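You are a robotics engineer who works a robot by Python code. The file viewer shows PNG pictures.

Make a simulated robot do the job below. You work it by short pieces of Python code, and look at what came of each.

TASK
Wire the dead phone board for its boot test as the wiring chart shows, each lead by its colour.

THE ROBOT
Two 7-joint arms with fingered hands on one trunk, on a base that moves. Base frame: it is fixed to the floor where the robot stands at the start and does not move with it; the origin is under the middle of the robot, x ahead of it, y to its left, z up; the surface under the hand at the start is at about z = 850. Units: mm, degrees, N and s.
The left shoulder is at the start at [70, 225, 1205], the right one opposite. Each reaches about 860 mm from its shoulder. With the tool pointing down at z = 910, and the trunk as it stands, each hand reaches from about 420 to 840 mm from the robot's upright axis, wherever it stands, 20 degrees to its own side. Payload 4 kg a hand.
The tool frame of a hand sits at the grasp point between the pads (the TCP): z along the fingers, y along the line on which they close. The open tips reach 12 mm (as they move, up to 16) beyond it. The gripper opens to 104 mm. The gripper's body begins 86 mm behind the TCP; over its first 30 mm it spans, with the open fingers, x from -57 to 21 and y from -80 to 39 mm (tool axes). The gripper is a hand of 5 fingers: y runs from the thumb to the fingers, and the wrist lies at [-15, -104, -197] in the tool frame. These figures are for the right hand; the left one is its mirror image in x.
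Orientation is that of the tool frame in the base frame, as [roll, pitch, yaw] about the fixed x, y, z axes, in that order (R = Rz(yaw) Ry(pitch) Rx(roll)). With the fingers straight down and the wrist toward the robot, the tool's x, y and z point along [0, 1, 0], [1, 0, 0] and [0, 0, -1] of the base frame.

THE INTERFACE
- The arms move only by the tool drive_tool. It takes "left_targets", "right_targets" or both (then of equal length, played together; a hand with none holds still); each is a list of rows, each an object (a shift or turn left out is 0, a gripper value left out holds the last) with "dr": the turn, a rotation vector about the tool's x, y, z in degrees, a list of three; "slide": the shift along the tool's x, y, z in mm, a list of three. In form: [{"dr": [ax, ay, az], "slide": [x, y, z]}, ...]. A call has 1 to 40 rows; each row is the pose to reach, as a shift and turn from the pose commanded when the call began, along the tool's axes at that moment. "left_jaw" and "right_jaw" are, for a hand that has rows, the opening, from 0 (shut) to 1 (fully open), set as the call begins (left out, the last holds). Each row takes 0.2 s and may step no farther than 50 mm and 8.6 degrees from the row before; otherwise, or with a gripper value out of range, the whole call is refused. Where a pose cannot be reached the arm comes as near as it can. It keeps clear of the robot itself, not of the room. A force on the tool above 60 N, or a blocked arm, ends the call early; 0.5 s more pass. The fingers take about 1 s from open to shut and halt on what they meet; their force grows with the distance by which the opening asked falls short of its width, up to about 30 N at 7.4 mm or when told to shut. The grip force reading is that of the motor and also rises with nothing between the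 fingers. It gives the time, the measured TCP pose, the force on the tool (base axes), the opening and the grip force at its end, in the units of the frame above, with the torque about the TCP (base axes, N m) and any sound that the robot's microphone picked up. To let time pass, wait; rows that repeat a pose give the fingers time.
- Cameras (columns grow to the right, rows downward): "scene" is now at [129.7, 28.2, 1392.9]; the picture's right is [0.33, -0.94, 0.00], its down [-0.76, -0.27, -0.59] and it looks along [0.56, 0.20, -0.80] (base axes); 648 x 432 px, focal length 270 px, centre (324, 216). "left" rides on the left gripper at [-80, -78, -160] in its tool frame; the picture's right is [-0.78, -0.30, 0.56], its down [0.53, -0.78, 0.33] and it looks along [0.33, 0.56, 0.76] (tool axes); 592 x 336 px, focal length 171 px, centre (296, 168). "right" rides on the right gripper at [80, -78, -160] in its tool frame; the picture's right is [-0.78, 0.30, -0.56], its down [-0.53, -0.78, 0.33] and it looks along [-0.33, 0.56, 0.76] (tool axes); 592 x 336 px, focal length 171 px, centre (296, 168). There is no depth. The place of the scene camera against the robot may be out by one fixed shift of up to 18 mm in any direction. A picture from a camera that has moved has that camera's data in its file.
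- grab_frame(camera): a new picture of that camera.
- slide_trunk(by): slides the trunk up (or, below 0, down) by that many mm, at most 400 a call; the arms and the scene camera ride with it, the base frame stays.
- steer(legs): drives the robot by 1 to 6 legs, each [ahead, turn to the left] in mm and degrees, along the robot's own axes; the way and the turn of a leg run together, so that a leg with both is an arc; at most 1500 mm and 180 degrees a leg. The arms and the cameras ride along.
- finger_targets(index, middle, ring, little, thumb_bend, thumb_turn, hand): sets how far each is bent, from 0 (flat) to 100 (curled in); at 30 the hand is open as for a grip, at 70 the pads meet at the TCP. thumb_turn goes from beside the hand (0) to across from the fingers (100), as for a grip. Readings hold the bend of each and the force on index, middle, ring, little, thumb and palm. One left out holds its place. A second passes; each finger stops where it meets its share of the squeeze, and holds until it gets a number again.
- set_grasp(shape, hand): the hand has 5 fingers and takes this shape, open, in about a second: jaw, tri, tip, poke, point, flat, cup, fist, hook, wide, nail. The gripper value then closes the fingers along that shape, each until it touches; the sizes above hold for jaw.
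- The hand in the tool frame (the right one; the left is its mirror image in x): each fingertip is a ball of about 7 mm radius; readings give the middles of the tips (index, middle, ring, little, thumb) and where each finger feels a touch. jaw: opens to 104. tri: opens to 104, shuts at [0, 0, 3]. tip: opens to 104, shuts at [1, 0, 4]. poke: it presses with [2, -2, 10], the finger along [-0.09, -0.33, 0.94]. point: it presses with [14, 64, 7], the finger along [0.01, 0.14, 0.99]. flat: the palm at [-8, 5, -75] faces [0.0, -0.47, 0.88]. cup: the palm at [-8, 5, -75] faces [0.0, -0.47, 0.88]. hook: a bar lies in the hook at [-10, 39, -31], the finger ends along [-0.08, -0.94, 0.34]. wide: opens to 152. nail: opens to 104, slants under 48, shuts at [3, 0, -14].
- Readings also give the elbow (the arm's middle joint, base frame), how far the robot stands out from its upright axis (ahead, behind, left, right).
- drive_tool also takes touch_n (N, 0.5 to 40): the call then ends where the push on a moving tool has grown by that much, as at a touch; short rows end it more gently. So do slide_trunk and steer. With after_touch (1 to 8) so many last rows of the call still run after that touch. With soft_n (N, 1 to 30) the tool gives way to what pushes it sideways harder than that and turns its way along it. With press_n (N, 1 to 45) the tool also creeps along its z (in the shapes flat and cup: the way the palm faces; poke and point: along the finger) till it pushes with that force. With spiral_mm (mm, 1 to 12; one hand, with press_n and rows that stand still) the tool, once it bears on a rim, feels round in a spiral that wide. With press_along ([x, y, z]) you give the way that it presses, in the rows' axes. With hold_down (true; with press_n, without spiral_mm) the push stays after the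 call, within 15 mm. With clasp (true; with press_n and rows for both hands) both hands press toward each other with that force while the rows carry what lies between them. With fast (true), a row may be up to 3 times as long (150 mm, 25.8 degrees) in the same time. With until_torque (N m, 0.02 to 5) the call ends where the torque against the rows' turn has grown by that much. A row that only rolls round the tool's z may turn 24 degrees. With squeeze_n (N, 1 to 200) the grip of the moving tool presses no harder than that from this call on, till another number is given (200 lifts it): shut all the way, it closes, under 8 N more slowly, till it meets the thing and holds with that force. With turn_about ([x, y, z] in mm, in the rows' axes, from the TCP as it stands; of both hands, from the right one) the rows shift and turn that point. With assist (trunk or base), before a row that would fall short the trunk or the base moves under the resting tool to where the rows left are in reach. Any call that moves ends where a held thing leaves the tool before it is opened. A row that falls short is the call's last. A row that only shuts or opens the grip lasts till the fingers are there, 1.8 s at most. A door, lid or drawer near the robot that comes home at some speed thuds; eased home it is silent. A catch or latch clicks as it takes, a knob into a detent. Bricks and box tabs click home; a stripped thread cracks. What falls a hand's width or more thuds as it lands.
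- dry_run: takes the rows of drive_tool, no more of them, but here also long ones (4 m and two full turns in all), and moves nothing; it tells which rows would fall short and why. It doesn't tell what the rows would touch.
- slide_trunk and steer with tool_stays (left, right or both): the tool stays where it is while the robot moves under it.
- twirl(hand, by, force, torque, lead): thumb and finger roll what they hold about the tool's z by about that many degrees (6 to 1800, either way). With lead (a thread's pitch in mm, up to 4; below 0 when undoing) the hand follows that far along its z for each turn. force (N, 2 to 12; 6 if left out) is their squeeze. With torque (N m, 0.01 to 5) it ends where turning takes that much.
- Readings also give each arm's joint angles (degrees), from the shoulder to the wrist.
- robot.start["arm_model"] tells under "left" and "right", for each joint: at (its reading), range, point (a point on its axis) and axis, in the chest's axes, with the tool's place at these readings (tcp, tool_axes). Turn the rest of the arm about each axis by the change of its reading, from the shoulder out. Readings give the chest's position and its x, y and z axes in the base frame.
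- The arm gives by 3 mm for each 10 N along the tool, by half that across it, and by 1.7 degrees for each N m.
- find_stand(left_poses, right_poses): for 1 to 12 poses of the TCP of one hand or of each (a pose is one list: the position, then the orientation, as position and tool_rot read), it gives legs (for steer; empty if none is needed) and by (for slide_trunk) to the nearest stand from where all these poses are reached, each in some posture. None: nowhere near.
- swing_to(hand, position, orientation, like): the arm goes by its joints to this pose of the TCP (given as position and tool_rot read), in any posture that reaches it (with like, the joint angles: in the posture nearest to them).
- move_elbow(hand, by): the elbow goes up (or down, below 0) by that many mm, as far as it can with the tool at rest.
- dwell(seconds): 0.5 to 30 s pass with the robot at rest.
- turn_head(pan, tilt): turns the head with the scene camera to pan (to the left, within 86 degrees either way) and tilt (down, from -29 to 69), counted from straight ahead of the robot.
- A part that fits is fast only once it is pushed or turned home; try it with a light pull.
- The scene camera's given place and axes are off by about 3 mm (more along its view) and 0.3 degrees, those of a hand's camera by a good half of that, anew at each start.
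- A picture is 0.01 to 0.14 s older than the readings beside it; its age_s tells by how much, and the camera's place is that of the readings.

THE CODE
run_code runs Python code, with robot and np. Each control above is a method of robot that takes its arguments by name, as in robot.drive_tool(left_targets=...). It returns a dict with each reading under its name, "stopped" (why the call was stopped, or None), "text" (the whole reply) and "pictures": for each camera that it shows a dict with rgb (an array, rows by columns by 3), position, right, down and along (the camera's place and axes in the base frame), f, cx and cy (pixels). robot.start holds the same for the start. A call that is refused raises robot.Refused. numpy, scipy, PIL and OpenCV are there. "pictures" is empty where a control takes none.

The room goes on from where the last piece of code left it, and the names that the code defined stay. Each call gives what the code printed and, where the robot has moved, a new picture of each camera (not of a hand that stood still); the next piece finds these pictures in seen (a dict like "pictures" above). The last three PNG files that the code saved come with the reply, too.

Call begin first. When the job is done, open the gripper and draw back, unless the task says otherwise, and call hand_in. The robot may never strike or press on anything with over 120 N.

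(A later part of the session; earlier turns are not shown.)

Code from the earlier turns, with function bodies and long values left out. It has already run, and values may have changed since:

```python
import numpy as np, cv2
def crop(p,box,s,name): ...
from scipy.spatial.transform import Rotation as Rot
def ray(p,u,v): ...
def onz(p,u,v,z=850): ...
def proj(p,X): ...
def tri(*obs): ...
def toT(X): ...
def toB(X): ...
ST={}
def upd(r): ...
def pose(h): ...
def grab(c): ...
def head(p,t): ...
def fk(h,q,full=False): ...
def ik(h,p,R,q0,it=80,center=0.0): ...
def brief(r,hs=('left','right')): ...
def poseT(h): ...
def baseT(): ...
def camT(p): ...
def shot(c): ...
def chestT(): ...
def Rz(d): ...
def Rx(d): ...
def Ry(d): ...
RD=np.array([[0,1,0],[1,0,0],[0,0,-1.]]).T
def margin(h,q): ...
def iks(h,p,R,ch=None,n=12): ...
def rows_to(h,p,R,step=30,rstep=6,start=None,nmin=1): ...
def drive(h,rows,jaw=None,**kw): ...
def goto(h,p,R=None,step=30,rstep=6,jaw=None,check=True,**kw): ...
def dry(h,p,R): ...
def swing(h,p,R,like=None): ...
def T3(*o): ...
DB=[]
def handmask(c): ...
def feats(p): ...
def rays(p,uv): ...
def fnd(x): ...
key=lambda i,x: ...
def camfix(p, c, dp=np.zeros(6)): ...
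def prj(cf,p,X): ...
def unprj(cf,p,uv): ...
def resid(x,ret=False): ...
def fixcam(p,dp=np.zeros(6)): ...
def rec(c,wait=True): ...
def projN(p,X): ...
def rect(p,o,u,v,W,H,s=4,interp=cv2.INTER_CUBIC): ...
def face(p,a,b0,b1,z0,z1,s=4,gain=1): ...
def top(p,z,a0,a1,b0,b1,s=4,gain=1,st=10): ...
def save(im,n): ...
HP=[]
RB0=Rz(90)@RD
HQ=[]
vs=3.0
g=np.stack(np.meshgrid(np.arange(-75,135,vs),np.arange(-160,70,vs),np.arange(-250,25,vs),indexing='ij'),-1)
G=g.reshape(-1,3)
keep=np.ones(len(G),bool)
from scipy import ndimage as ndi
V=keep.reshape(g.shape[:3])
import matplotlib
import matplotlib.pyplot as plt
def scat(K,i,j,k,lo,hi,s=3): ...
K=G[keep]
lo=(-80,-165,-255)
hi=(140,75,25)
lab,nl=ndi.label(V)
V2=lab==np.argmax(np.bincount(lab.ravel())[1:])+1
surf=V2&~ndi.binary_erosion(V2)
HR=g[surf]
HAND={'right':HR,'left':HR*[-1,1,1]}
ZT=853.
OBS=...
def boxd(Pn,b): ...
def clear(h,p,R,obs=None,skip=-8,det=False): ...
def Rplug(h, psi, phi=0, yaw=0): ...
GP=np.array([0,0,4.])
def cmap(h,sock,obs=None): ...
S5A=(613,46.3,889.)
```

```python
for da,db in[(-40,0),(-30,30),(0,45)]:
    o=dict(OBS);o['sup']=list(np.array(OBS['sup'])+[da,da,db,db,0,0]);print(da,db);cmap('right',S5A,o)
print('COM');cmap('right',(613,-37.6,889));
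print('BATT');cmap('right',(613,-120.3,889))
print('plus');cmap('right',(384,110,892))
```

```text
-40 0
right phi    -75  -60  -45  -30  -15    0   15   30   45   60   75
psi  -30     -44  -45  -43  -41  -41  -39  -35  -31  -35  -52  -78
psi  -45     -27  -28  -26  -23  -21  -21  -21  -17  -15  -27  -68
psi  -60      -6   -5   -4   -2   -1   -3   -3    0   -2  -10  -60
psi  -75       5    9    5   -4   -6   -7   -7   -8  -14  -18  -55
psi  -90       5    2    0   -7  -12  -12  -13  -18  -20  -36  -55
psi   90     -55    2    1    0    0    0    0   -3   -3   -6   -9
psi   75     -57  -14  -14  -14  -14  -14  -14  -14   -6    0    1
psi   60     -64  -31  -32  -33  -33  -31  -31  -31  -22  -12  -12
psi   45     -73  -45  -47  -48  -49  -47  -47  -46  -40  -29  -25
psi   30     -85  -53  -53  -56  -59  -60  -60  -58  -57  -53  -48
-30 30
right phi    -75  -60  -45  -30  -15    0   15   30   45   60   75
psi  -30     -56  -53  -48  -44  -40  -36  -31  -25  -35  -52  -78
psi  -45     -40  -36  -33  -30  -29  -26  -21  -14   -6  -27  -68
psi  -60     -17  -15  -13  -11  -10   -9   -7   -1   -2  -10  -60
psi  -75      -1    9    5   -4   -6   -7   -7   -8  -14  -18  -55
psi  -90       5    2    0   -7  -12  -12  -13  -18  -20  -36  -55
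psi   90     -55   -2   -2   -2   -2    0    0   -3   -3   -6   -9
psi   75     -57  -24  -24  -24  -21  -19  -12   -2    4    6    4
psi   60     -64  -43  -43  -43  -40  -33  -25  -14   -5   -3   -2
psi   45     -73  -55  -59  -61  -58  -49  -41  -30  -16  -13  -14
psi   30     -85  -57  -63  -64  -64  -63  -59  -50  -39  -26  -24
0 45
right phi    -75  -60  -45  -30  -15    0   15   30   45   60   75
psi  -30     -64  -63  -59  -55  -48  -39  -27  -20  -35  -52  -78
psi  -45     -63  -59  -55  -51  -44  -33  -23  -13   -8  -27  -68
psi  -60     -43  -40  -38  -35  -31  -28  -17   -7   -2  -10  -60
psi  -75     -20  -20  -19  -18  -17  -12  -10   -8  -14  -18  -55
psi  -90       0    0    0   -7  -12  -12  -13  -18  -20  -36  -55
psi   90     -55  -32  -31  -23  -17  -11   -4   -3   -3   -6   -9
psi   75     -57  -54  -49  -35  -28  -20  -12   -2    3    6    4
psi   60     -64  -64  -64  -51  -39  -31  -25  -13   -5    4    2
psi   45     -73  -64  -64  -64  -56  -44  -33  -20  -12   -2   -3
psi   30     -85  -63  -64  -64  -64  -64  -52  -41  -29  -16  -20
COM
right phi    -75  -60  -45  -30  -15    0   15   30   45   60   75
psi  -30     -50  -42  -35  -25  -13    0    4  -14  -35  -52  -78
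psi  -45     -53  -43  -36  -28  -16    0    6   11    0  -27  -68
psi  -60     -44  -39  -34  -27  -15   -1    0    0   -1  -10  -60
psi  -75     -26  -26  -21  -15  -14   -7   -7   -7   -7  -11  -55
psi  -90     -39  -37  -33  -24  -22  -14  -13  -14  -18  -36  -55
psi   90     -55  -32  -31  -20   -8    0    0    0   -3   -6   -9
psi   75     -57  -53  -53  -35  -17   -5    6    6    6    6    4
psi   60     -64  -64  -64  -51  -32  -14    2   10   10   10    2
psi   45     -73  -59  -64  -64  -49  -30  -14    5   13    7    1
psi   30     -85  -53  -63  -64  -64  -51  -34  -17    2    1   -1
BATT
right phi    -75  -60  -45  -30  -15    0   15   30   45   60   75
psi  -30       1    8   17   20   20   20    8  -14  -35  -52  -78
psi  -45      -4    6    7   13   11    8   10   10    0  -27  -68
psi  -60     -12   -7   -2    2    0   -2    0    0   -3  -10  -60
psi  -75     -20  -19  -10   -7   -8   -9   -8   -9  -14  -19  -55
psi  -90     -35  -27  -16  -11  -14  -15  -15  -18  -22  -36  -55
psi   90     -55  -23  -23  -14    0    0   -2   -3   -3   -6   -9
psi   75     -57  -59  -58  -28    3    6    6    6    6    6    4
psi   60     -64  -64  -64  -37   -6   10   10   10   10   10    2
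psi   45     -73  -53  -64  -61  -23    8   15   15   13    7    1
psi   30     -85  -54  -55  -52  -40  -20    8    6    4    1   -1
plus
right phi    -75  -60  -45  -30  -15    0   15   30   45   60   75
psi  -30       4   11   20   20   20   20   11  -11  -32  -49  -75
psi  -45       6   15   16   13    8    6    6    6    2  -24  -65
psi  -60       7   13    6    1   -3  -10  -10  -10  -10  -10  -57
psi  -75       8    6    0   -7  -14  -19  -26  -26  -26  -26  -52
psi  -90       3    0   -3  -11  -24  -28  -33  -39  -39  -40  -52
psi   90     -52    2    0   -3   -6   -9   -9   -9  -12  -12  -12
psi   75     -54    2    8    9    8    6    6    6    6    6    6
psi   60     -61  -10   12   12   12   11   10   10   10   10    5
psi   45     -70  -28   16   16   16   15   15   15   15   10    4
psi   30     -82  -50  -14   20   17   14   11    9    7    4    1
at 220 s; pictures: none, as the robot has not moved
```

```python
Rp=Rx(45)@RB0
drive('right',[{}]*3,jaw=0.0)
goto('right',(470,-150,1050),Rp)
print(clear('right',np.array([470,-30,905.]),Rp,det=True,skip=20))
r=goto('right',(470,-35,905),Rp);brief(r,['right'])
r=goto('right',(470,-20,905),Rp,touch_n=3,step=3);brief(r,['right'])
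r=goto('right',(470,-5,905),Rp,touch_n=3,step=2);brief(r,['right']);print(r['right_fingertips'])
```

```text
{'sup': 13.9, 'amm': 89.9, 'fix': 87.7, 'fla': 99.5, 'tab': 28.3}
t=226 stop=None
 right p=[467.6 -34.8 906.4] rpy=[ 135.3    0.  -179.9] F=[-0.4  0.5  0.4] gap=0.0 ff=[0.0, 0.1, 0.0, 0.1, 0.0, 0.0] q=[ 32  31 -34  76 122 -70 -86]
goto right stop None err [ 2.4 -1.7 -1.4] 0.3
t=228 stop=None
 right p=[472.4 -21.7 903.6] rpy=[134.7   0.  179.9] F=[ 1.1 -0.4  0.2] gap=0.0 ff=[0.0, 0.1, 0.0, 0.0, 0.0, 0.0] q=[ 33  29 -35  74 122 -70 -87]
goto right stop stopped in row 9 (right hand): the force on the tool changed by as much as was asked; the commanded pose now lies on the row's line, as far along as the tool got err [ 0.7 -1.6 -1. ] 0.2
t=230 stop=stopped in row 9 (right hand): the force on the tool changed by as much as was asked; the commanded pose now lies on the row's line, as far along as the tool got
 right p=[470.7  -6.6 904. ] rpy=[ 135.2    0.1 -179.9] F=[ 0.1  0.4 -0.9] gap=0.0 ff=[0.0, 0.0, 0.0, 0.1, 0.0, 0.0] q=[ 33  28 -36  76 120 -68 -86]
[[4.3, -8.1, -0.9], [-8.8, -2.8, -54.2], [-24.9, -6.2, -61.6], [-36.3, -6.6, -68.0], [-6.4, 4.7, -1.4]]
at 230 s; pictures: scene, right
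```

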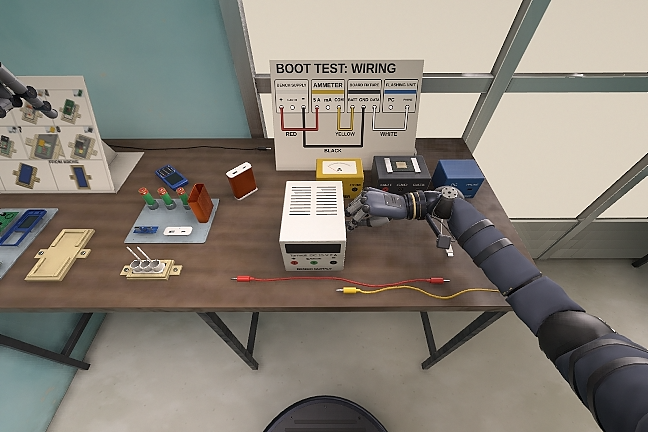

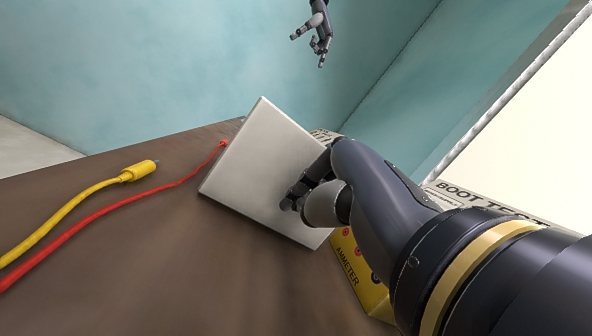

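```python
def rel(h,d,n=1,rv=None,**kw):
    p0,R0=poseT(h);d=R0.T@np.array(d,float);rv=np.zeros(3) if rv is None else R0.T@np.array(rv,float)
    hold=kw.pop('hold',0)
    rows=[dict(slide=(d*i/n).tolist(),dr=(rv*i/n).tolist()) for i in range(1,n+1)]
    return drive(h,rows+[rows[-1]]*hold,**kw)
for i in range(4):
    r=rel('right',(0,3,0),2,touch_n=12);brief(r,['right']);print(r['right_fingertips'][0],r['right_fingertips'][4])
    if r['stopped'] or np.linalg.norm(r['right_wrist_force'])>16:break
```

```text
t=231 stop=None
 right p=[472.9  -4.5 904. ] rpy=[ 135.3    0.1 -180. ] F=[-0.9 -2.4 -0.4] gap=0.0 ff=[0.0, 0.1, 0.0, 0.0, 0.0, 0.0] q=[ 33  28 -36  76 120 -68 -85]
[4.8, -8.5, -0.2] [-6.4, 4.7, -1.4]
t=232 stop=None
 right p=[472.9  -4.2 904.2] rpy=[135.1   0.  179.8] F=[-2.3 -9.1  0.1] gap=0.0 ff=[0.1, 2.6, 0.0, 0.0, 16.9, 0.1] q=[ 33  28 -36  76 120 -68 -85]
[4.8, -8.5, -0.2] [-7.7, 3.8, -0.1]
t=232 stop=None
 right p=[472.8  -3.9 904.5] rpy=[135.1   0.  179.7] F=[ -0.6 -11.8   0.2] gap=0.0 ff=[0.0, 4.1, 0.0, 0.0, 18.2, 0.0] q=[ 33  28 -36  76 120 -68 -85]
[3.2, -8.2, -1.2] [-7.2, 2.4, 0.1]
t=233 stop=None
 right p=[471.6  -4.4 905.8] rpy=[134.9   0.1 179.5] F=[ -1.9 -16.2   0.3] gap=0.0 ff=[0.0, 6.4, 0.0, 0.0, 21.0, 0.1] q=[ 32  27 -35  76 120 -67 -85]
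[3.2, -8.2, -1.2] [-7.2, 2.4, 0.1]
at 233 s; pictures: scene, left
```

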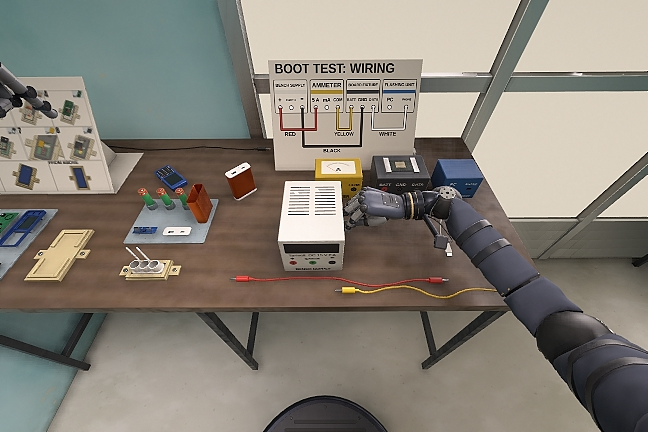

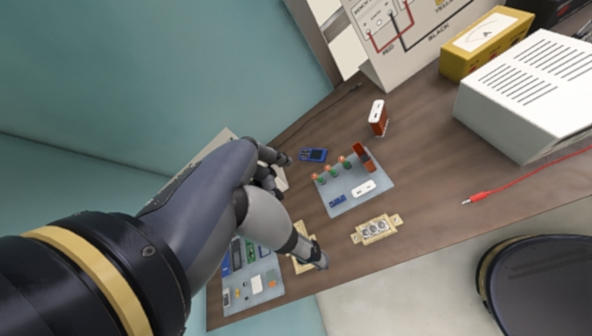

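```python
r=rel('right',(0,-30,0),3);brief(r,['right'])
drive('right',[{}]*3,jaw=0.03)
print(ST['right_fingertips'])
print(clear('right',np.array([545,-8,925.]),Rp,det=True,skip=20))
r=goto('right',(543,-25,925),Rp);brief(r,['right'])
r=rel('right',(0,20,0),8,touch_n=3);brief(r,['right'])
for i in range(6):
    r=rel('right',(0,2.5,0),2,touch_n=12);brief(r,['right']);print(r['right_fingertips'][0],r['right_fingertips'][4])
    if r['stopped'] or np.linalg.norm(r['right_wrist_force'])>15:break
r=rel('right',(0,-25,0),3);brief(r,['right'])
p=rec('scene');save(top(p,978,370,570,150,-20,3),'a.png')
```

```text
t=234 stop=None
 right p=[471.7 -25.1 906.7] rpy=[ 135.2    0.  -179.9] F=[ 0.1  0.4 -0.3] gap=0.0 ff=[0.1, 0.0, 0.1, 0.0, 0.1, 0.0] q=[ 32  29 -34  75 121 -70 -86]
[[0.9, 8.2, 3.8], [-8.7, -2.9, -46.8], [-24.7, -7.1, -54.8], [-35.3, -8.8, -61.3], [-1.3, -9.0, 3.0]]
{'sup': -8.1, 'amm': 28.8, 'fix': 36.5, 'fla': 54.4, 'tab': 48.3}
t=237 stop=None
 right p=[541.9 -24.3 925.2] rpy=[ 135.1    0.  -179.9] F=[-1.2  0.4  0.5] gap=4.8 ff=[0.0, 0.0, 0.1, 0.0, 0.1, 0.1] q=[ 45  21 -34  54 120 -78 -90]
t=239 stop=stopped in row 8 (right hand): the force on the tool changed by as much as was asked; the commanded pose now lies on the row's line, as far along as the tool got
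 right p=[543.4 -11.1 925.3] rpy=[ 135.1    0.  -179.9] F=[ 0.3 -3.6 -1. ] gap=3.3 ff=[3.5, 0.0, 0.1, 0.1, 0.1, 0.1] q=[ 46  20 -36  55 120 -76 -89]
t=240 stop=None
 right p=[542.2  -9.  925.5] rpy=[135.1   0.  180. ] F=[-0.8 -7.1  1.3] gap=4.6 ff=[7.5, 0.0, 0.0, 0.0, 0.1, 0.0] q=[ 46  20 -36  55 120 -76 -89]
[1.8, 6.1, 2.9] [0.5, -9.9, 3.0]
t=241 stop=None
 right p=[542.   -9.4 925.3] rpy=[135.1   0.1 179.9] F=[  0.6 -10.7   0.8] gap=4.1 ff=[10.9, 0.0, 0.0, 0.0, 0.0, 0.1] q=[ 45  20 -36  55 120 -76 -89]
[1.4, 5.6, 3.4] [0.5, -9.9, 3.0]
t=242 stop=None
 right p=[542.1  -9.3 925.7] rpy=[135.2   0.  179.8] F=[ -0.5 -13.5   1.9] gap=2.6 ff=[13.5, 0.0, 0.0, 0.0, 0.0, 0.1] q=[ 45  20 -36  55 120 -76 -89]
[2.2, 4.9, 4.1] [0.5, -9.9, 3.0]
t=243 stop=None
 right p=[544.1  -6.2 924.2] rpy=[135.1  -0.1 179.8] F=[  2.  -12.5  -1.5] gap=7.5 ff=[12.5, 0.0, 0.0, 0.0, 0.1, 0.0] q=[ 45  20 -36  55 120 -75 -89]
[0.6, 11.1, 4.1] [-0.1, -8.7, 3.4]
t=244 stop=None
 right p=[544.2  -5.3 926.7] rpy=[135.1   0.1 179.7] F=[  2.  -14.    3.1] gap=2.7 ff=[14.1, 0.1, 0.1, 0.0, 0.1, 0.0] q=[ 46  20 -36  55 120 -75 -89]
[0.4, 7.1, 4.5] [0.2, -9.9, 2.9]
t=244 stop=None
 right p=[543.7  -3.1 926.1] rpy=[135.1   0.2 179.6] F=[  3.5 -15.7   3.2] gap=4.3 ff=[15.8, 0.0, 0.1, 0.1, 0.1, 0.0] q=[ 46  20 -36  55 119 -75 -89]
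[1.1, 7.7, 2.9] [0.2, -9.9, 2.9]
t=246 stop=None
 right p=[543.7 -17.7 925. ] rpy=[135.1   0.1 180. ] F=[-0.2 -0.6  0.7] gap=5.8 ff=[0.6, 0.1, 0.1, 0.0, 0.0, 0.1] q=[ 46  21 -35  54 120 -77 -90]
at 246 s; pictures: scene, right, a.png
```

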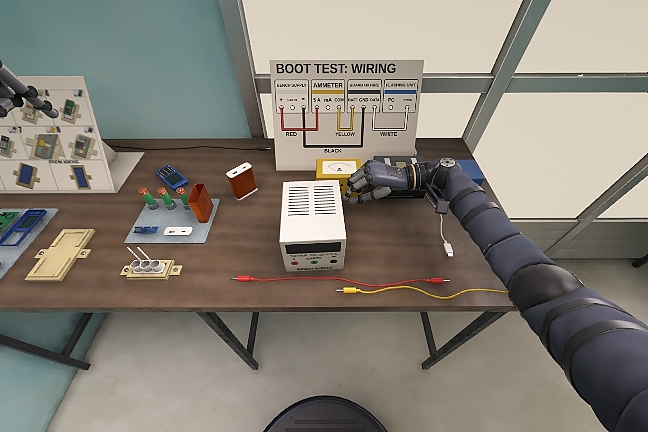

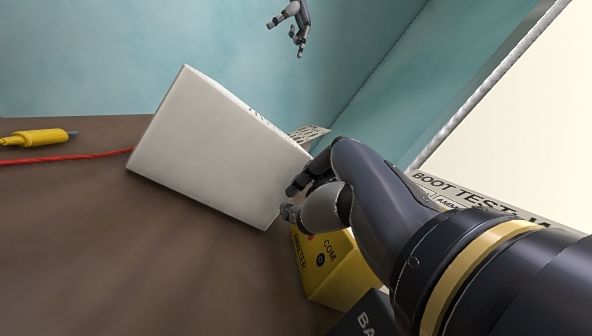

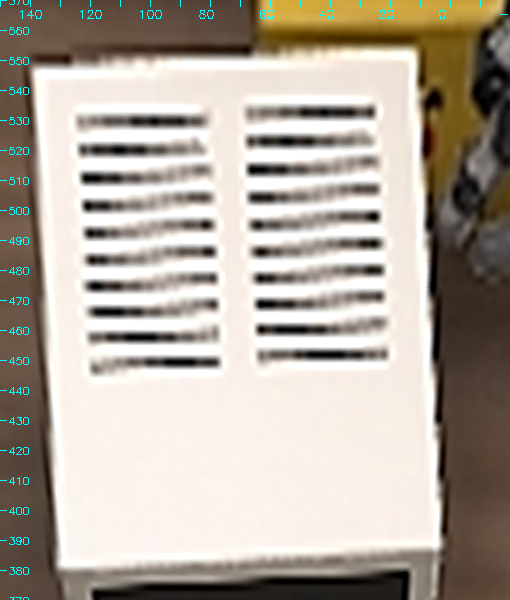

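```python
goto('right',(480,-100,1020),Rp)
print(baseT(),chestT()[0])
def Rpick(h,psi,yaw,phi=0): return Rplug(h,psi,phi,yaw)   # yaw: direction of the pin from +a
def stand(a,b,hd,z=1205): return np.array([a,b,z],float),Rz(hd)
def show(h,poses,ch,n=2):
    for nm,p,R in poses:
        qs=iks(h,p,R,ch,n=10)
        if not qs:print('  ',nm,'none')
        for q in qs[:n]:
            pts=fk(h,q,True)[2]@ch[1].T+ch[0];print('  ',nm,np.round(q).astype(int),round(margin(h,q)),'elb',np.round(pts[3]),'wr',np.round(pts[5]))
ps=[('pickL',(362,230,863),Rpick('right',60,90)),('plus30',(370,110,895),Rplug('right',60,30)),('plus45',(370,110,895),Rplug('right',60,45)),('5A30',(598,46,892),Rplug('right',60,30)),('pickR',(360,-201,863),Rpick('right',60,-90))]
for s in[(-48,46,0),(-150,150,0),(-100,200,-15)]:
    print(s);show('right',ps,stand(*s))
```

```text
[-47.9  45.6   0. ] [ -49.4   44.1 1220.9]
(-48, 46, 0)
   pickL [ 24  -1 -64 105  -4 -78  79] 22 elb [ 164. -153.  908.] wr [ 258.  118. 1026.]
   pickL [   1  -18  -44  105  162   72 -131] 2 elb [ 43. -64. 896.] wr [ 258.  118. 1026.]
   plus30 [  94   -2 -114  111   67  -85 -136] 21 elb [ 351. -149. 1218.] wr [ 258.  119. 1089.]
   plus45 [  87    9 -111  118 -127   79   48] 26 elb [ 350. -213. 1180.] wr [ 258.   68. 1084.]
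   plus45 [  90    8 -114  118   55  -76 -130] 26 elb [ 351. -205. 1199.] wr [ 258.   68. 1084.]
   5A30 [ 39 -14 -25  75 -15 -99 131] 9 elb [237. -91. 970.] wr [ 486.   55. 1086.]
   5A30 [ 37 -21 -16  75 154  96 -56] 2 elb [220. -56. 971.] wr [ 486.   55. 1086.]
   pickR [  86   28 -117   89  -73  103   69] 12 elb [ 319. -320. 1175.] wr [ 464.  -89. 1026.]
   pickR [  79   31 -106   89  101 -110 -109] 5 elb [ 308. -332. 1142.] wr [ 464.  -89. 1026.]
(-150, 150, 0)
   pickL [ 33  14 -56 103  15 -68  73] 37 elb [ 108. -140.  941.] wr [ 258.  118. 1026.]
   pickL [  62   23  -90  103 -157   58  -75] 7 elb [ 195. -184. 1058.] wr [ 258.  118. 1026.]
   plus30 [  16  -17  -23  108  -30 -109  117] 6 elb [ 22.  29. 908.] wr [ 258.  119. 1089.]
   plus30 [ 14 -21 -20 108 146 106 -66] 2 elb [ 12.  49. 913.] wr [ 258.  119. 1089.]
   plus45 [  77   32  -98  113 -130   76   18] 31 elb [ 202. -233. 1137.] wr [ 258.   68. 1084.]
   plus45 [  90   29 -113  113   55  -66 -154] 18 elb [ 218. -218. 1198.] wr [ 258.   68. 1084.]
   5A30 [ 53  -7 -14  52  -9 -85 122] 16 elb [ 193.  -29. 1025.] wr [ 486.   55. 1086.]
   5A30 [ 53 -21  16  52 144  79 -72] 2 elb [ 180.   38. 1036.] wr [ 486.   55. 1086.]
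   pickR [ 91 -21 132  60  24  82  -5] 2 elb [ 233.   29. 1197.] wr [ 464.  -89. 1026.]
(-100, 200, -15)
   pickL [ 36  11 -65 105  19 -66  69] 34 elb [  89. -129.  944.] wr [ 258.  118. 1026.]
   pickL [  62   16  -94  105 -155   55  -81] 9 elb [ 167. -177. 1054.] wr [ 258.  118. 1026.]
   plus30 [  90   12 -111  110 -123   80   18] 34 elb [ 212. -169. 1196.] wr [ 258.  119. 1089.]
   plus30 [  96    9 -118  110   61  -73 -158] 14 elb [ 217. -154. 1232.] wr [ 258.  119. 1089.]
   plus45 [  78   24 -100  114 -129   73   12] 30 elb [ 171. -225. 1136.] wr [ 258.   68. 1084.]
   plus45 [  15   -8  -31  114   -2 -107  126] 8 elb [ 23.  -7. 896.] wr [ 258.   68. 1084.]
   5A30 [  82    0 -101   50 -113   65  -29] 23 elb [ 229. -104. 1158.] wr [ 486.   55. 1086.]
   5A30 [ 57  -9 -38  50   9 -83 127] 14 elb [ 196.  -45. 1041.] wr [ 486.   55. 1086.]
   pickR [  84   15 -116   55  -86  109   35] 6 elb [ 201. -185. 1160.] wr [ 464.  -89. 1026.]
   pickR [  80   16 -109   55   87 -113 -145] 2 elb [ 195. -190. 1145.] wr [ 464.  -89. 1026.]
at 247 s; pictures: scene, right
```

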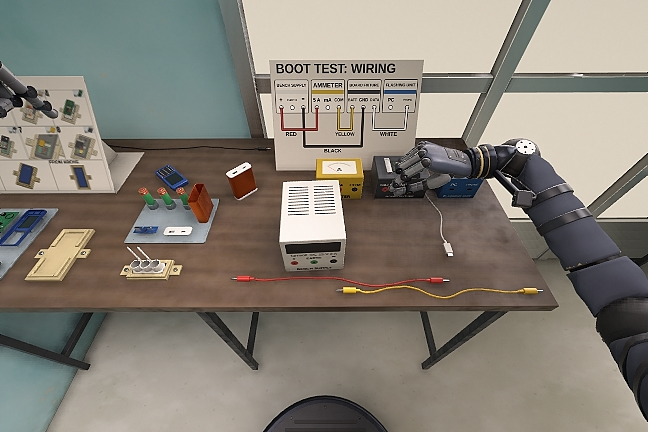

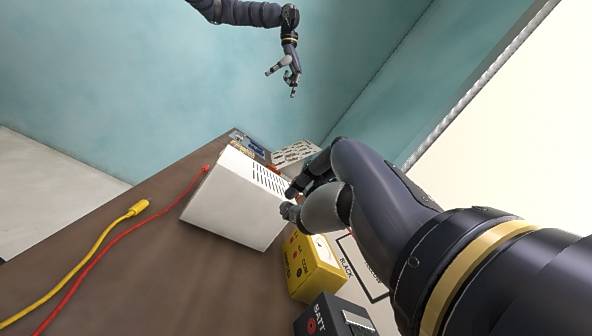

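```python
p=rec('scene')
for uv in[(255,368),(424,367),(85,368)]:print('foot',onz(p,*uv,z=0))
for z in(150,200,250):print('base front',onz(p,325,395,z=z))
def lerp(P0,R0,P1,R1,n):
    rv=Rot.from_matrix(R0.T@R1).as_rotvec()
    return [(np.array(P0)+(np.array(P1)-np.array(P0))*t,R0@Rot.from_rotvec(rv*t).as_matrix()) for t in np.linspace(0,1,n+1)[1:]]
def track(h,q,way,ch,n=6,verbose=True):
    c,Rc=ch;P_,R_=fk(h,q);P_=Rc@P_+c;R_=Rc@R_;mm=99;me=0
    for nm,p,R in way:
        m=99;em=0
        for pp,RR in lerp(P_,R_,p,R,n):
            q,e=ik(h,Rc.T@(pp-c),Rc.T@RR,q,it=45,center=3);m=min(m,margin(h,q));em=max(em,e)
        P_,R_=p,R;pts=fk(h,q,True)[2]@Rc.T+c;mm=min(mm,m);me=max(me,em)
        if verbose:print('  ',nm,np.round(q).astype(int),'m',round(m),'e',round(em,1),'elb',np.round(pts[3]))
    return mm,me,q
ps=[('pickL',(362,230,863),Rpick('right',60,90)),('up',(340,180,930),Rplug('right',60,20,45)),('plus45',(370,110,895),Rplug('right',60,45))]
for s in[(-150,250,0),(-120,300,-15),(-200,200,0),(-150,200,-10)]:
    ch=stand(*s)
    for q in iks('right',ps[0][1],ps[0][2],ch,n=10):
        print(s,np.round(q));track('right',q,ps,ch)
```

```text
foot [354.2 366.4   0. ]
foot [ 355.6 -413.6    0. ]
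foot [ 356.9 1152.1    0. ]
base front [231.3  44.2 150. ]
base front [225.5  44.3 200. ]
base front [219.7  44.3 250. ]
(-150, 250, 0) [ 27.  27. -46. 112.  24. -64.  65.]
   pickL [ 30  29 -49 112  25 -63  68] m 32 e 0.0 elb [  77. -124.  955.]
   up [  34   25  -43  123   22 -104  113] m 11 e 0.0 elb [ 101. -102.  959.]
   plus45 [  16   10  -15  119   12 -107  131] m 8 e 0.0 elb [ 29. -28. 898.]
(-150, 250, 0) [  50.   38.  -75.  112. -154.   54.  -91.]
   pickL [  50   38  -75  112 -154   54  -91] m 10 e 0.0 elb [ 131. -165. 1035.]
   up [  76   40  -92  123 -136   81  -34] m 10 e 0.0 elb [ 176. -174. 1141.]
   plus45 [  68   50  -87  118 -131   73    4] m 21 e 0.0 elb [ 133. -214. 1121.]
(-120, 300, -15) [ 34.  22. -56. 107.  32. -61.  58.]
   pickL [ 37  24 -59 107  32 -59  61] m 37 e 0.0 elb [  45. -100.  964.]
   up [ 43  23 -55 119  30 -97 111] m 18 e 0.0 elb [  73. -100.  985.]
   plus45 [  26   16  -32  113   24 -101  136] m 14 e 0.0 elb [ 21. -54. 926.]
(-120, 300, -15) [  56.   30.  -82.  107. -146.   49.  -99.]
   pickL [  56   30  -83  107 -146   49  -99] m 18 e 0.0 elb [  90. -142. 1043.]
   up [  78   32  -93  119 -134   76  -42] m 16 e 0.0 elb [ 124. -160. 1141.]
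   plus45 [  72   39  -91  113 -127   70   -6] m 26 e 0.0 elb [  86. -188. 1121.]
(-200, 200, 0) [ 35.  18. -50.  98.  24. -63.  64.]
   pickL [ 38  20 -54  98  25 -61  68] m 42 e 0.0 elb [  75. -125.  966.]
   up [  41   16  -47  109   21 -101  112] m 14 e 0.0 elb [  91. -104.  972.]
   plus45 [  24    3  -19  106    6 -104  132] m 11 e 0.0 elb [ 22. -34. 911.]
(-200, 200, 0) [  61.   28.  -84.   98. -150.   50.  -87.]
   pickL [  61   28  -84   98 -150   50  -87] m 14 e 0.0 elb [ 133. -164. 1061.]
   up [  83   29  -97  109 -131   76  -33] m 14 e 0.0 elb [ 165. -169. 1165.]
   plus45 [  76   38  -94  106 -126   70    5] m 34 e 0.0 elb [ 134. -212. 1137.]
(-150, 200, -10) [ 37.  12. -60.  99.  22. -64.  66.]
   pickL [ 39  13 -62  99  23 -63  69] m 35 e 0.0 elb [  80. -128.  959.]
   up [  42    9  -56  111   19 -103  113] m 12 e 0.0 elb [  98. -106.  968.]
   plus45 [  23   -2  -30  108    6 -105  133] m 10 e 0.0 elb [ 26. -41. 909.]
(-150, 200, -10) [  61.   19.  -88.   99. -152.   53.  -87.]
   pickL [  62   19  -89   99 -152   52  -85] m 12 e 0.0 elb [ 142. -168. 1056.]
   up [  86   18 -101  111 -130   75  -29] m 13 e 0.0 elb [ 180. -170. 1177.]
   plus45 [  78   27  -98  108 -127   71    8] m 34 e 0.0 elb [ 148. -216. 1142.]
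at 248 s; pictures: scene
```

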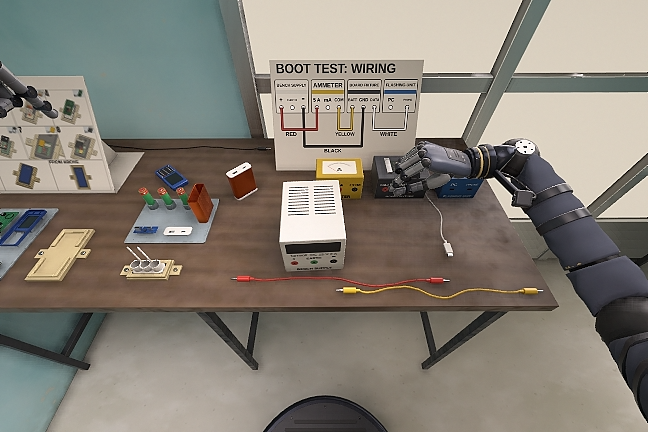

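```python
def wrap(x): return (x+180)%360-180
def gobase(a,b,hd):
    a0,b0,h0=baseT();d=np.hypot(a-a0,b-b0)
    if d>15:
        th=np.degrees(np.arctan2(b-b0,a-a0))
        c1=abs(wrap(th-h0))+abs(wrap(hd-th));c2=abs(wrap(th+180-h0))+abs(wrap(hd-th-180))
        if c2<c1:th+=180;d=-d
        r=upd(robot.steer(legs=[[0,float(wrap(th-h0))],[float(d),0]]))
        if r['stopped']:print(r['stopped']);return
    t=wrap(hd-baseT()[2])
    if abs(t)>0.7:
        r=upd(robot.steer(legs=[[0,float(t)]]))
        if r['stopped']:print(r['stopped'])
    print('base',baseT())
goto('right',(400,-150,1150),Rz(20)@RD)
gobase(-160,260,-10)
r=upd(robot.slide_trunk(by=50));brief(r);print(chestT()[0])
head(0,52)
```

```text
base [-162.4  255.9  -10.3]
t=260 stop=None
 left p=[ 352.5  575.4 1247.4] rpy=[-179.8    0.1   79.6] F=[ 0.5 -0.9  0.2] gap=103.9 ff=[0.1, 0.1, 0.0, 0.0, 0.1, 0.1] q=[ -6  97  34 114  91 -80  29]
 right p=[ 241.7  -15.1 1200.8] rpy=[-179.8   -0.1   99.7] F=[0.4 0.  0.8] gap=4.3 ff=[0.0, 0.1, 0.0, 0.0, 0.0, 0.0] q=[ 75  56 -44 129  76 -96  44]
[-163.7  256.6 1270.6]
at 261 s; pictures: scene, right, left
```

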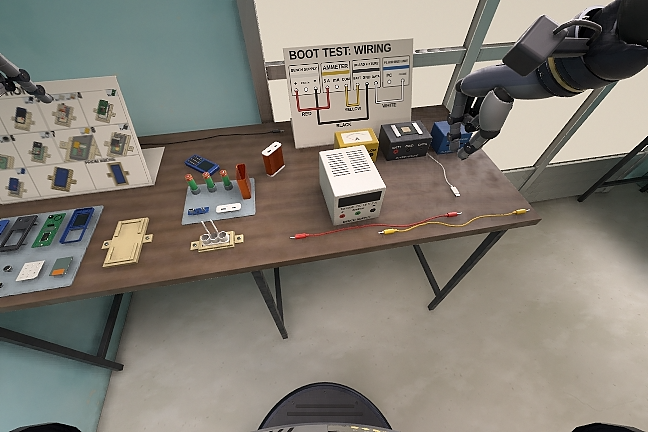

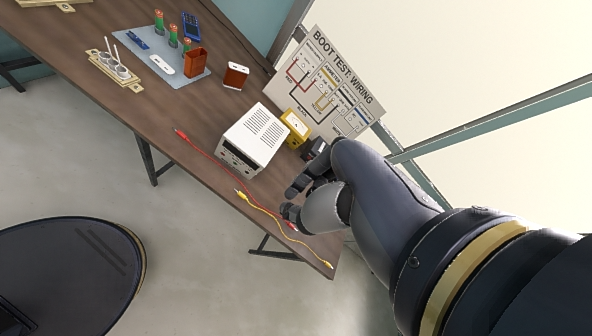

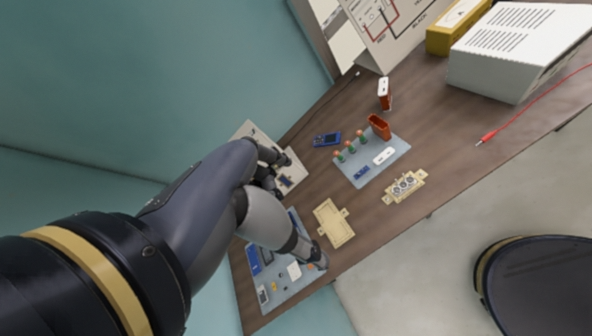

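```python
def fine(h,p,R=None,tol=0.6,rtol=0.5,n=5,**kw):
    for i in range(n):
        p0,R0=poseT(h);RR=R0 if R is None else R
        e=np.array(p,float)-p0;rv=np.degrees(Rot.from_matrix(RR@R0.T).as_rotvec())
        if np.linalg.norm(e)<tol and np.linalg.norm(rv)<rtol:break
        m=int(max(1,np.ceil(np.linalg.norm(e)/10),np.ceil(np.linalg.norm(rv)/4)))
        r=rel(h,e,m,rv,hold=2,**kw)
        if r['stopped']:print('fine stop',r['stopped']);break
    return poseT(h)[0]-p
Rk=Rpick('right',60,90)
goto('right',(330,180,1050),Rk,jaw=0.3)
goto('right',(340,120,1060),Ry(-25)@Rz(-20)@RD);pa=rec('right')
goto('right',(340,210,1020),Rk)
goto('right',(355,225,930),Rk);pb=rec('right');brief(ST,['right']);print(ST['right_fingertips'])
save(np.vstack([top(p,858.5,330,400,280,130,6) for p in(pa,pb,DB[16])]),'a.png')
save(np.hstack([face(p,384,150,-20,845,990,3,1.2) for p in(pa,)]),'b.png')
```

```text
goto right stop None err [ 1.2 -3.1  0.9] 0.2
goto right stop None err [-1.4  3.2 -2.9] 0.1
t=270 stop=None
 right p=[353.5 225.9 931. ] rpy=[179.9 -30.   90.2] F=[ 0.1  0.8 -1.2] gap=30.6 ff=[0.1, 0.0, 0.0, 0.1, 0.0, 0.1] q=[ 44  23 -65 102  31 -57  68]
[[0.0, 21.6, 4.4], [-8.7, -2.9, -46.8], [-24.7, -7.1, -54.8], [-35.3, -8.8, -61.3], [-0.3, -23.0, 3.0]]
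at 270 s; pictures: scene, right, a.png, b.png
```

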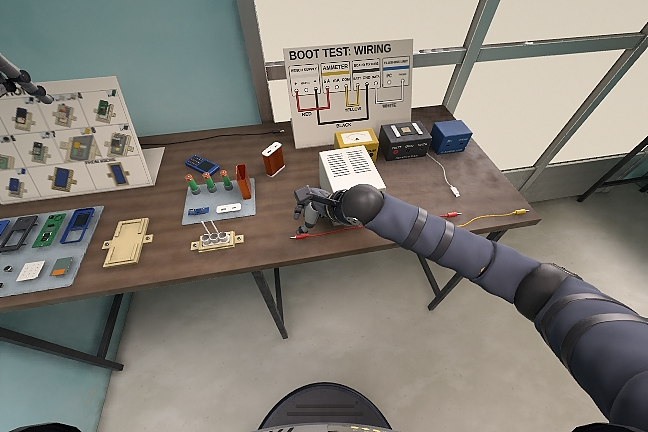

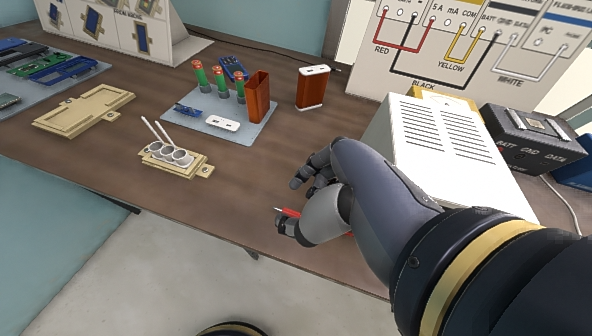

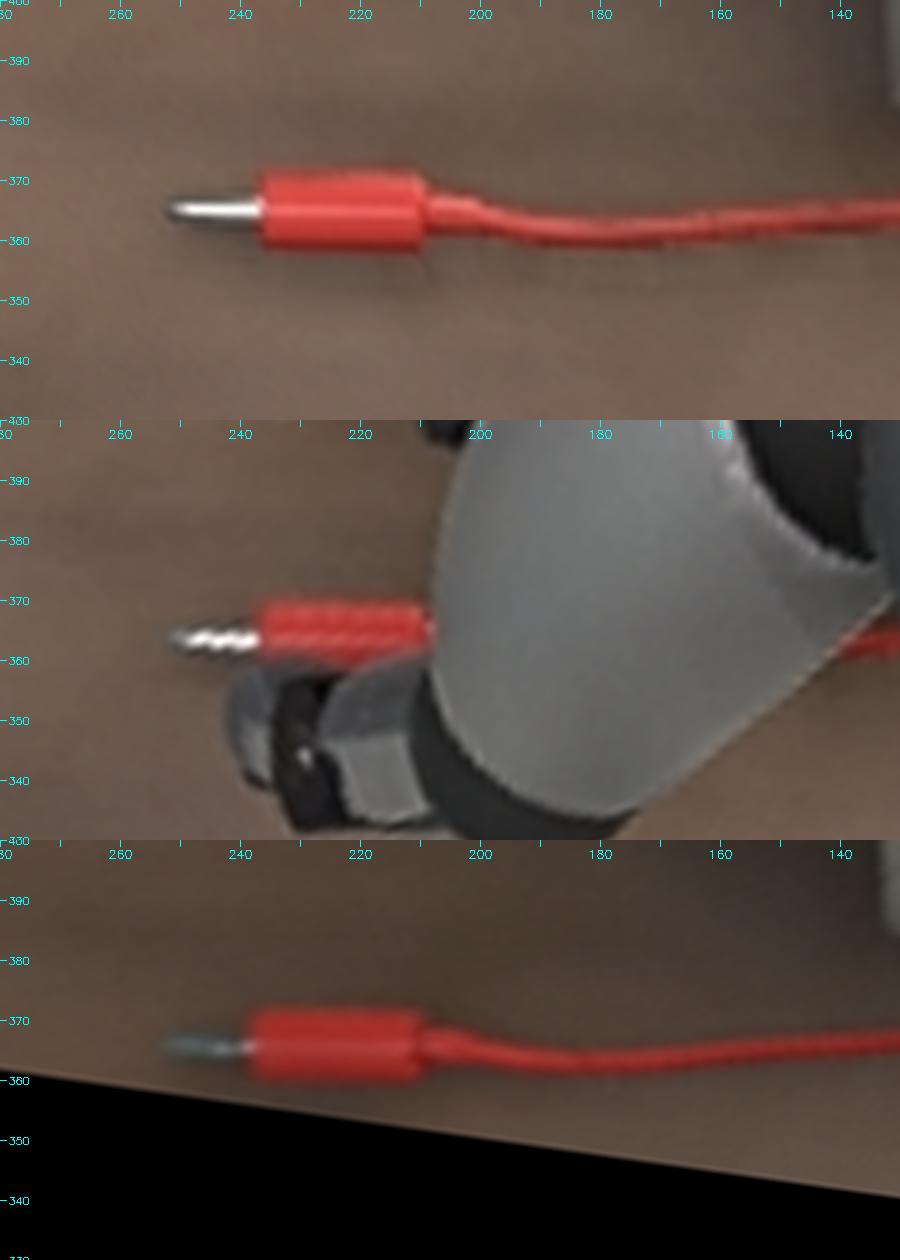

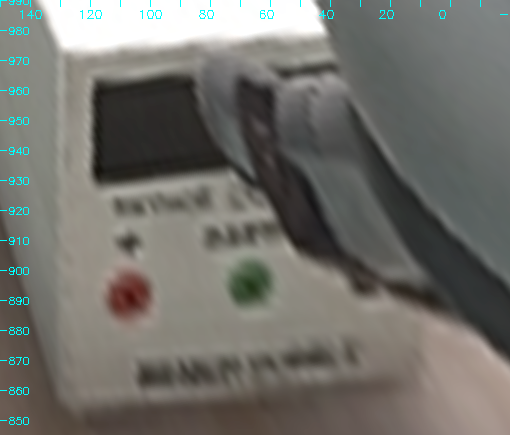

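```python
def tipsT(h):
    p,R=poseT(h);f=np.array(ST[h+'_fingertips']);return p+R@f[0],p+R@f[4]
drive('right',[{}]*3,jaw=0.22)
tgt=np.array([364.5,222,876.])-Rk@GP
print(clear('right',tgt-[0,0,16],Rk,det=True))
goto('right',tgt,Rk);print(fine('right',tgt,Rk))
r=rel('right',(0,0,-20),14,touch_n=2);brief(r,['right']);print(tipsT('right'))
p=rec('right');crop(p,(220,140,380,260),7,'a.png')
```

```text
{'sup': 0.0, 'amm': 231.0, 'fix': 322.7, 'fla': 465.5, 'tab': 13.6}
goto right stop None err [ 0.1  3.6 -2.1] 0.5
[ 1.7 -0.8 -0.3]
t=276 stop=stopped in row 2 (right hand): the force on the tool changed by as much as was asked; the commanded pose now lies on the row's line, as far along as the tool got
 right p=[365.4 219.5 879.6] rpy=[179.8 -29.1  90.9] F=[-0.1  1.8  0.3] gap=21.5 ff=[0.1, 0.0, 0.1, 0.0, 0.1, 1.8] q=[ 42  22 -67  94  30 -49  65]
(array([382.9, 222.1, 876. ]), array([345.6, 220.5, 876.5]))
at 277 s; pictures: scene, right, a.png
```

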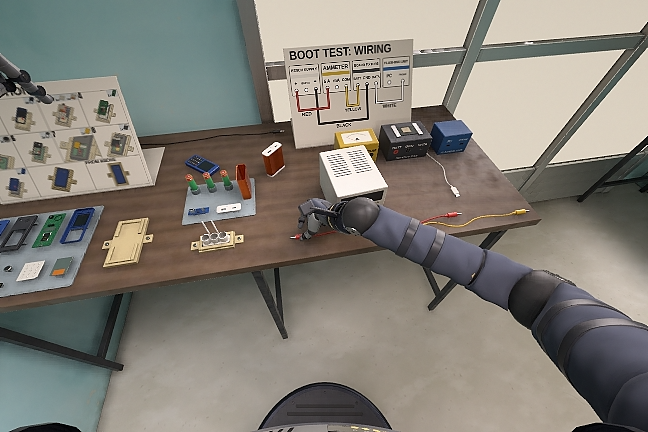

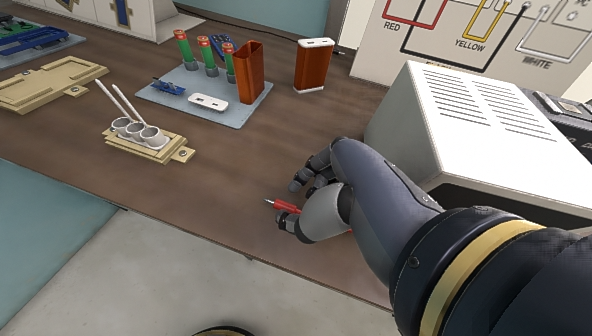

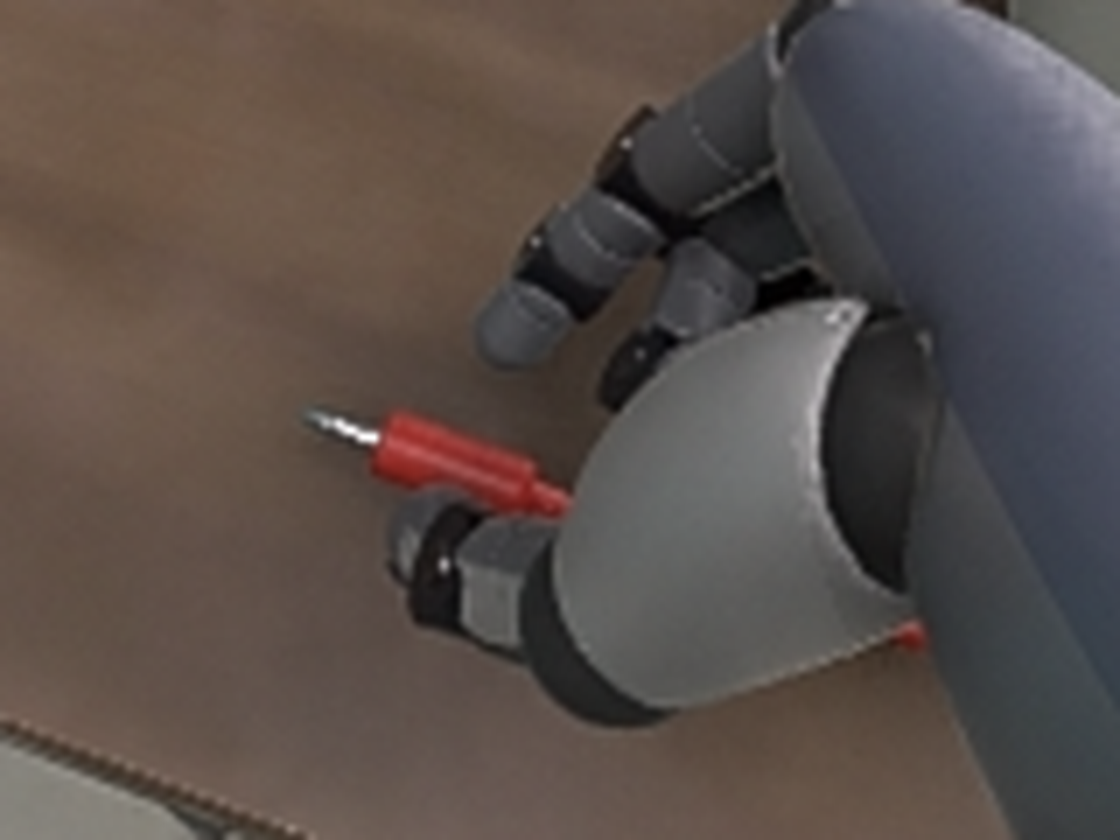

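```python
rel('right',(-5,8,15),3)
def mkbox(ca,cb,la,lb,z1,yaw=0): return dict(c=np.array([ca,cb,0.]),b=[-la/2,la/2,-lb/2,lb/2,ZT,z1],yaw=yaw)
OBS=dict(sup=mkbox(468.5,70,170,130,978,3),amm=mkbox(651.5,2.5,77,123,933),fix=mkbox(662.5,-166,99,136,935),fla=mkbox(656.5,-325,87,98,929))
def clear(h,p,R,obs=None,skip=-8,det=False):
    Hh=HAND[h];Hh=Hh[Hh[:,2]<skip];Pn=Hh@R.T+p
    d={k:boxd((Pn-o['c'])@Rz(o['yaw']),o['b']).min()-2.5 for k,o in (obs or OBS).items()};d['tab']=Pn[:,2].min()-ZT-2.5
    return {k:round(float(v),1) for k,v in d.items()} if det else min(d.values())
print('was',clear('right',np.array([365.4,219.5,879.6]),Rpick('right',61,90),det=True))
for psi in(60,65,70,75):
    for phi in(0,-8):
        R=Rpick('right',psi,90,phi);print(psi,phi,clear('right',np.array([364.5,222,860.])-R@GP,R,det=True),clear('right',np.array([364.5,222,880.])-R@GP,R,det=True)['sup'])
```

```text
was {'sup': -2.0, 'amm': 230.4, 'fix': 322.3, 'fla': 465.3, 'tab': 29.9}
60 0 {'sup': -2.3, 'amm': 231.0, 'fix': 322.7, 'fla': 465.5, 'tab': 13.6} -2.3
60 -8 {'sup': 2.7, 'amm': 238.5, 'fix': 327.4, 'fla': 469.1, 'tab': 10.1} 2.7
65 0 {'sup': 2.4, 'amm': 233.1, 'fix': 325.9, 'fla': 469.6, 'tab': 14.7} 2.4
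65 -8 {'sup': 6.0, 'amm': 241.2, 'fix': 331.2, 'fla': 473.7, 'tab': 11.1} 6.0
70 0 {'sup': 7.8, 'amm': 235.4, 'fix': 329.5, 'fla': 474.3, 'tab': 15.6} 7.8
70 -8 {'sup': 10.6, 'amm': 244.1, 'fix': 335.5, 'fla': 478.8, 'tab': 12.0} 10.6
75 0 {'sup': 13.8, 'amm': 238.0, 'fix': 333.6, 'fla': 479.5, 'tab': 16.5} 13.8
75 -8 {'sup': 16.1, 'amm': 247.2, 'fix': 340.1, 'fla': 484.5, 'tab': 12.9} 16.1
at 278 s; pictures: scene, right
```

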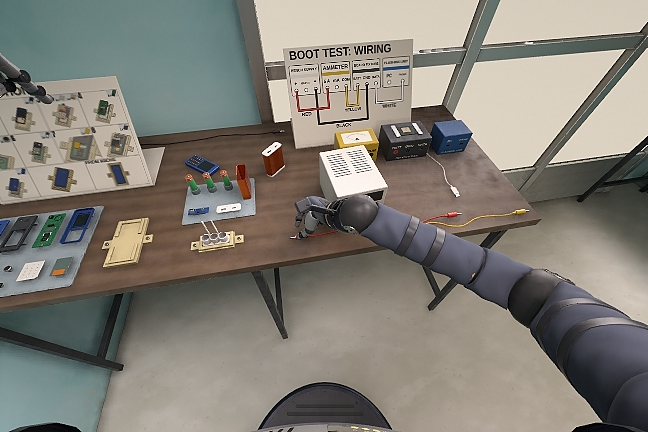

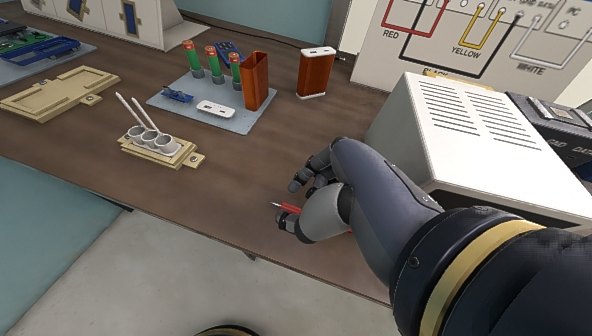

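```python
Rk=Rpick('right',70,90)
tgt=np.array([364.5,222,876.])-Rk@GP
goto('right',tgt+[0,0,12],Rk);goto('right',tgt,Rk);print(fine('right',tgt,Rk))
r=rel('right',(0,0,-20),14,touch_n=2);brief(r,['right']);print(tipsT('right'))
p=rec('right');crop(p,(220,140,380,260),7,'a.png')
```

```text
[ 0.   0.6 -2.5]
t=286 stop=stopped in row 13 (right hand): the force on the tool changed by as much as was asked; the commanded pose now lies on the row's line, as far along as the tool got
 right p=[364.5 220.9 862.4] rpy=[179.5 -19.9  90.2] F=[0.  1.1 0.4] gap=21.4 ff=[0.0, 0.0, 0.0, 0.0, 0.3, 0.1] q=[ 42  18 -69  92  23 -57  66]
(array([382. , 222.7, 858.5]), array([344.7, 221.6, 859. ]))
at 286 s; pictures: scene, right, a.png
```

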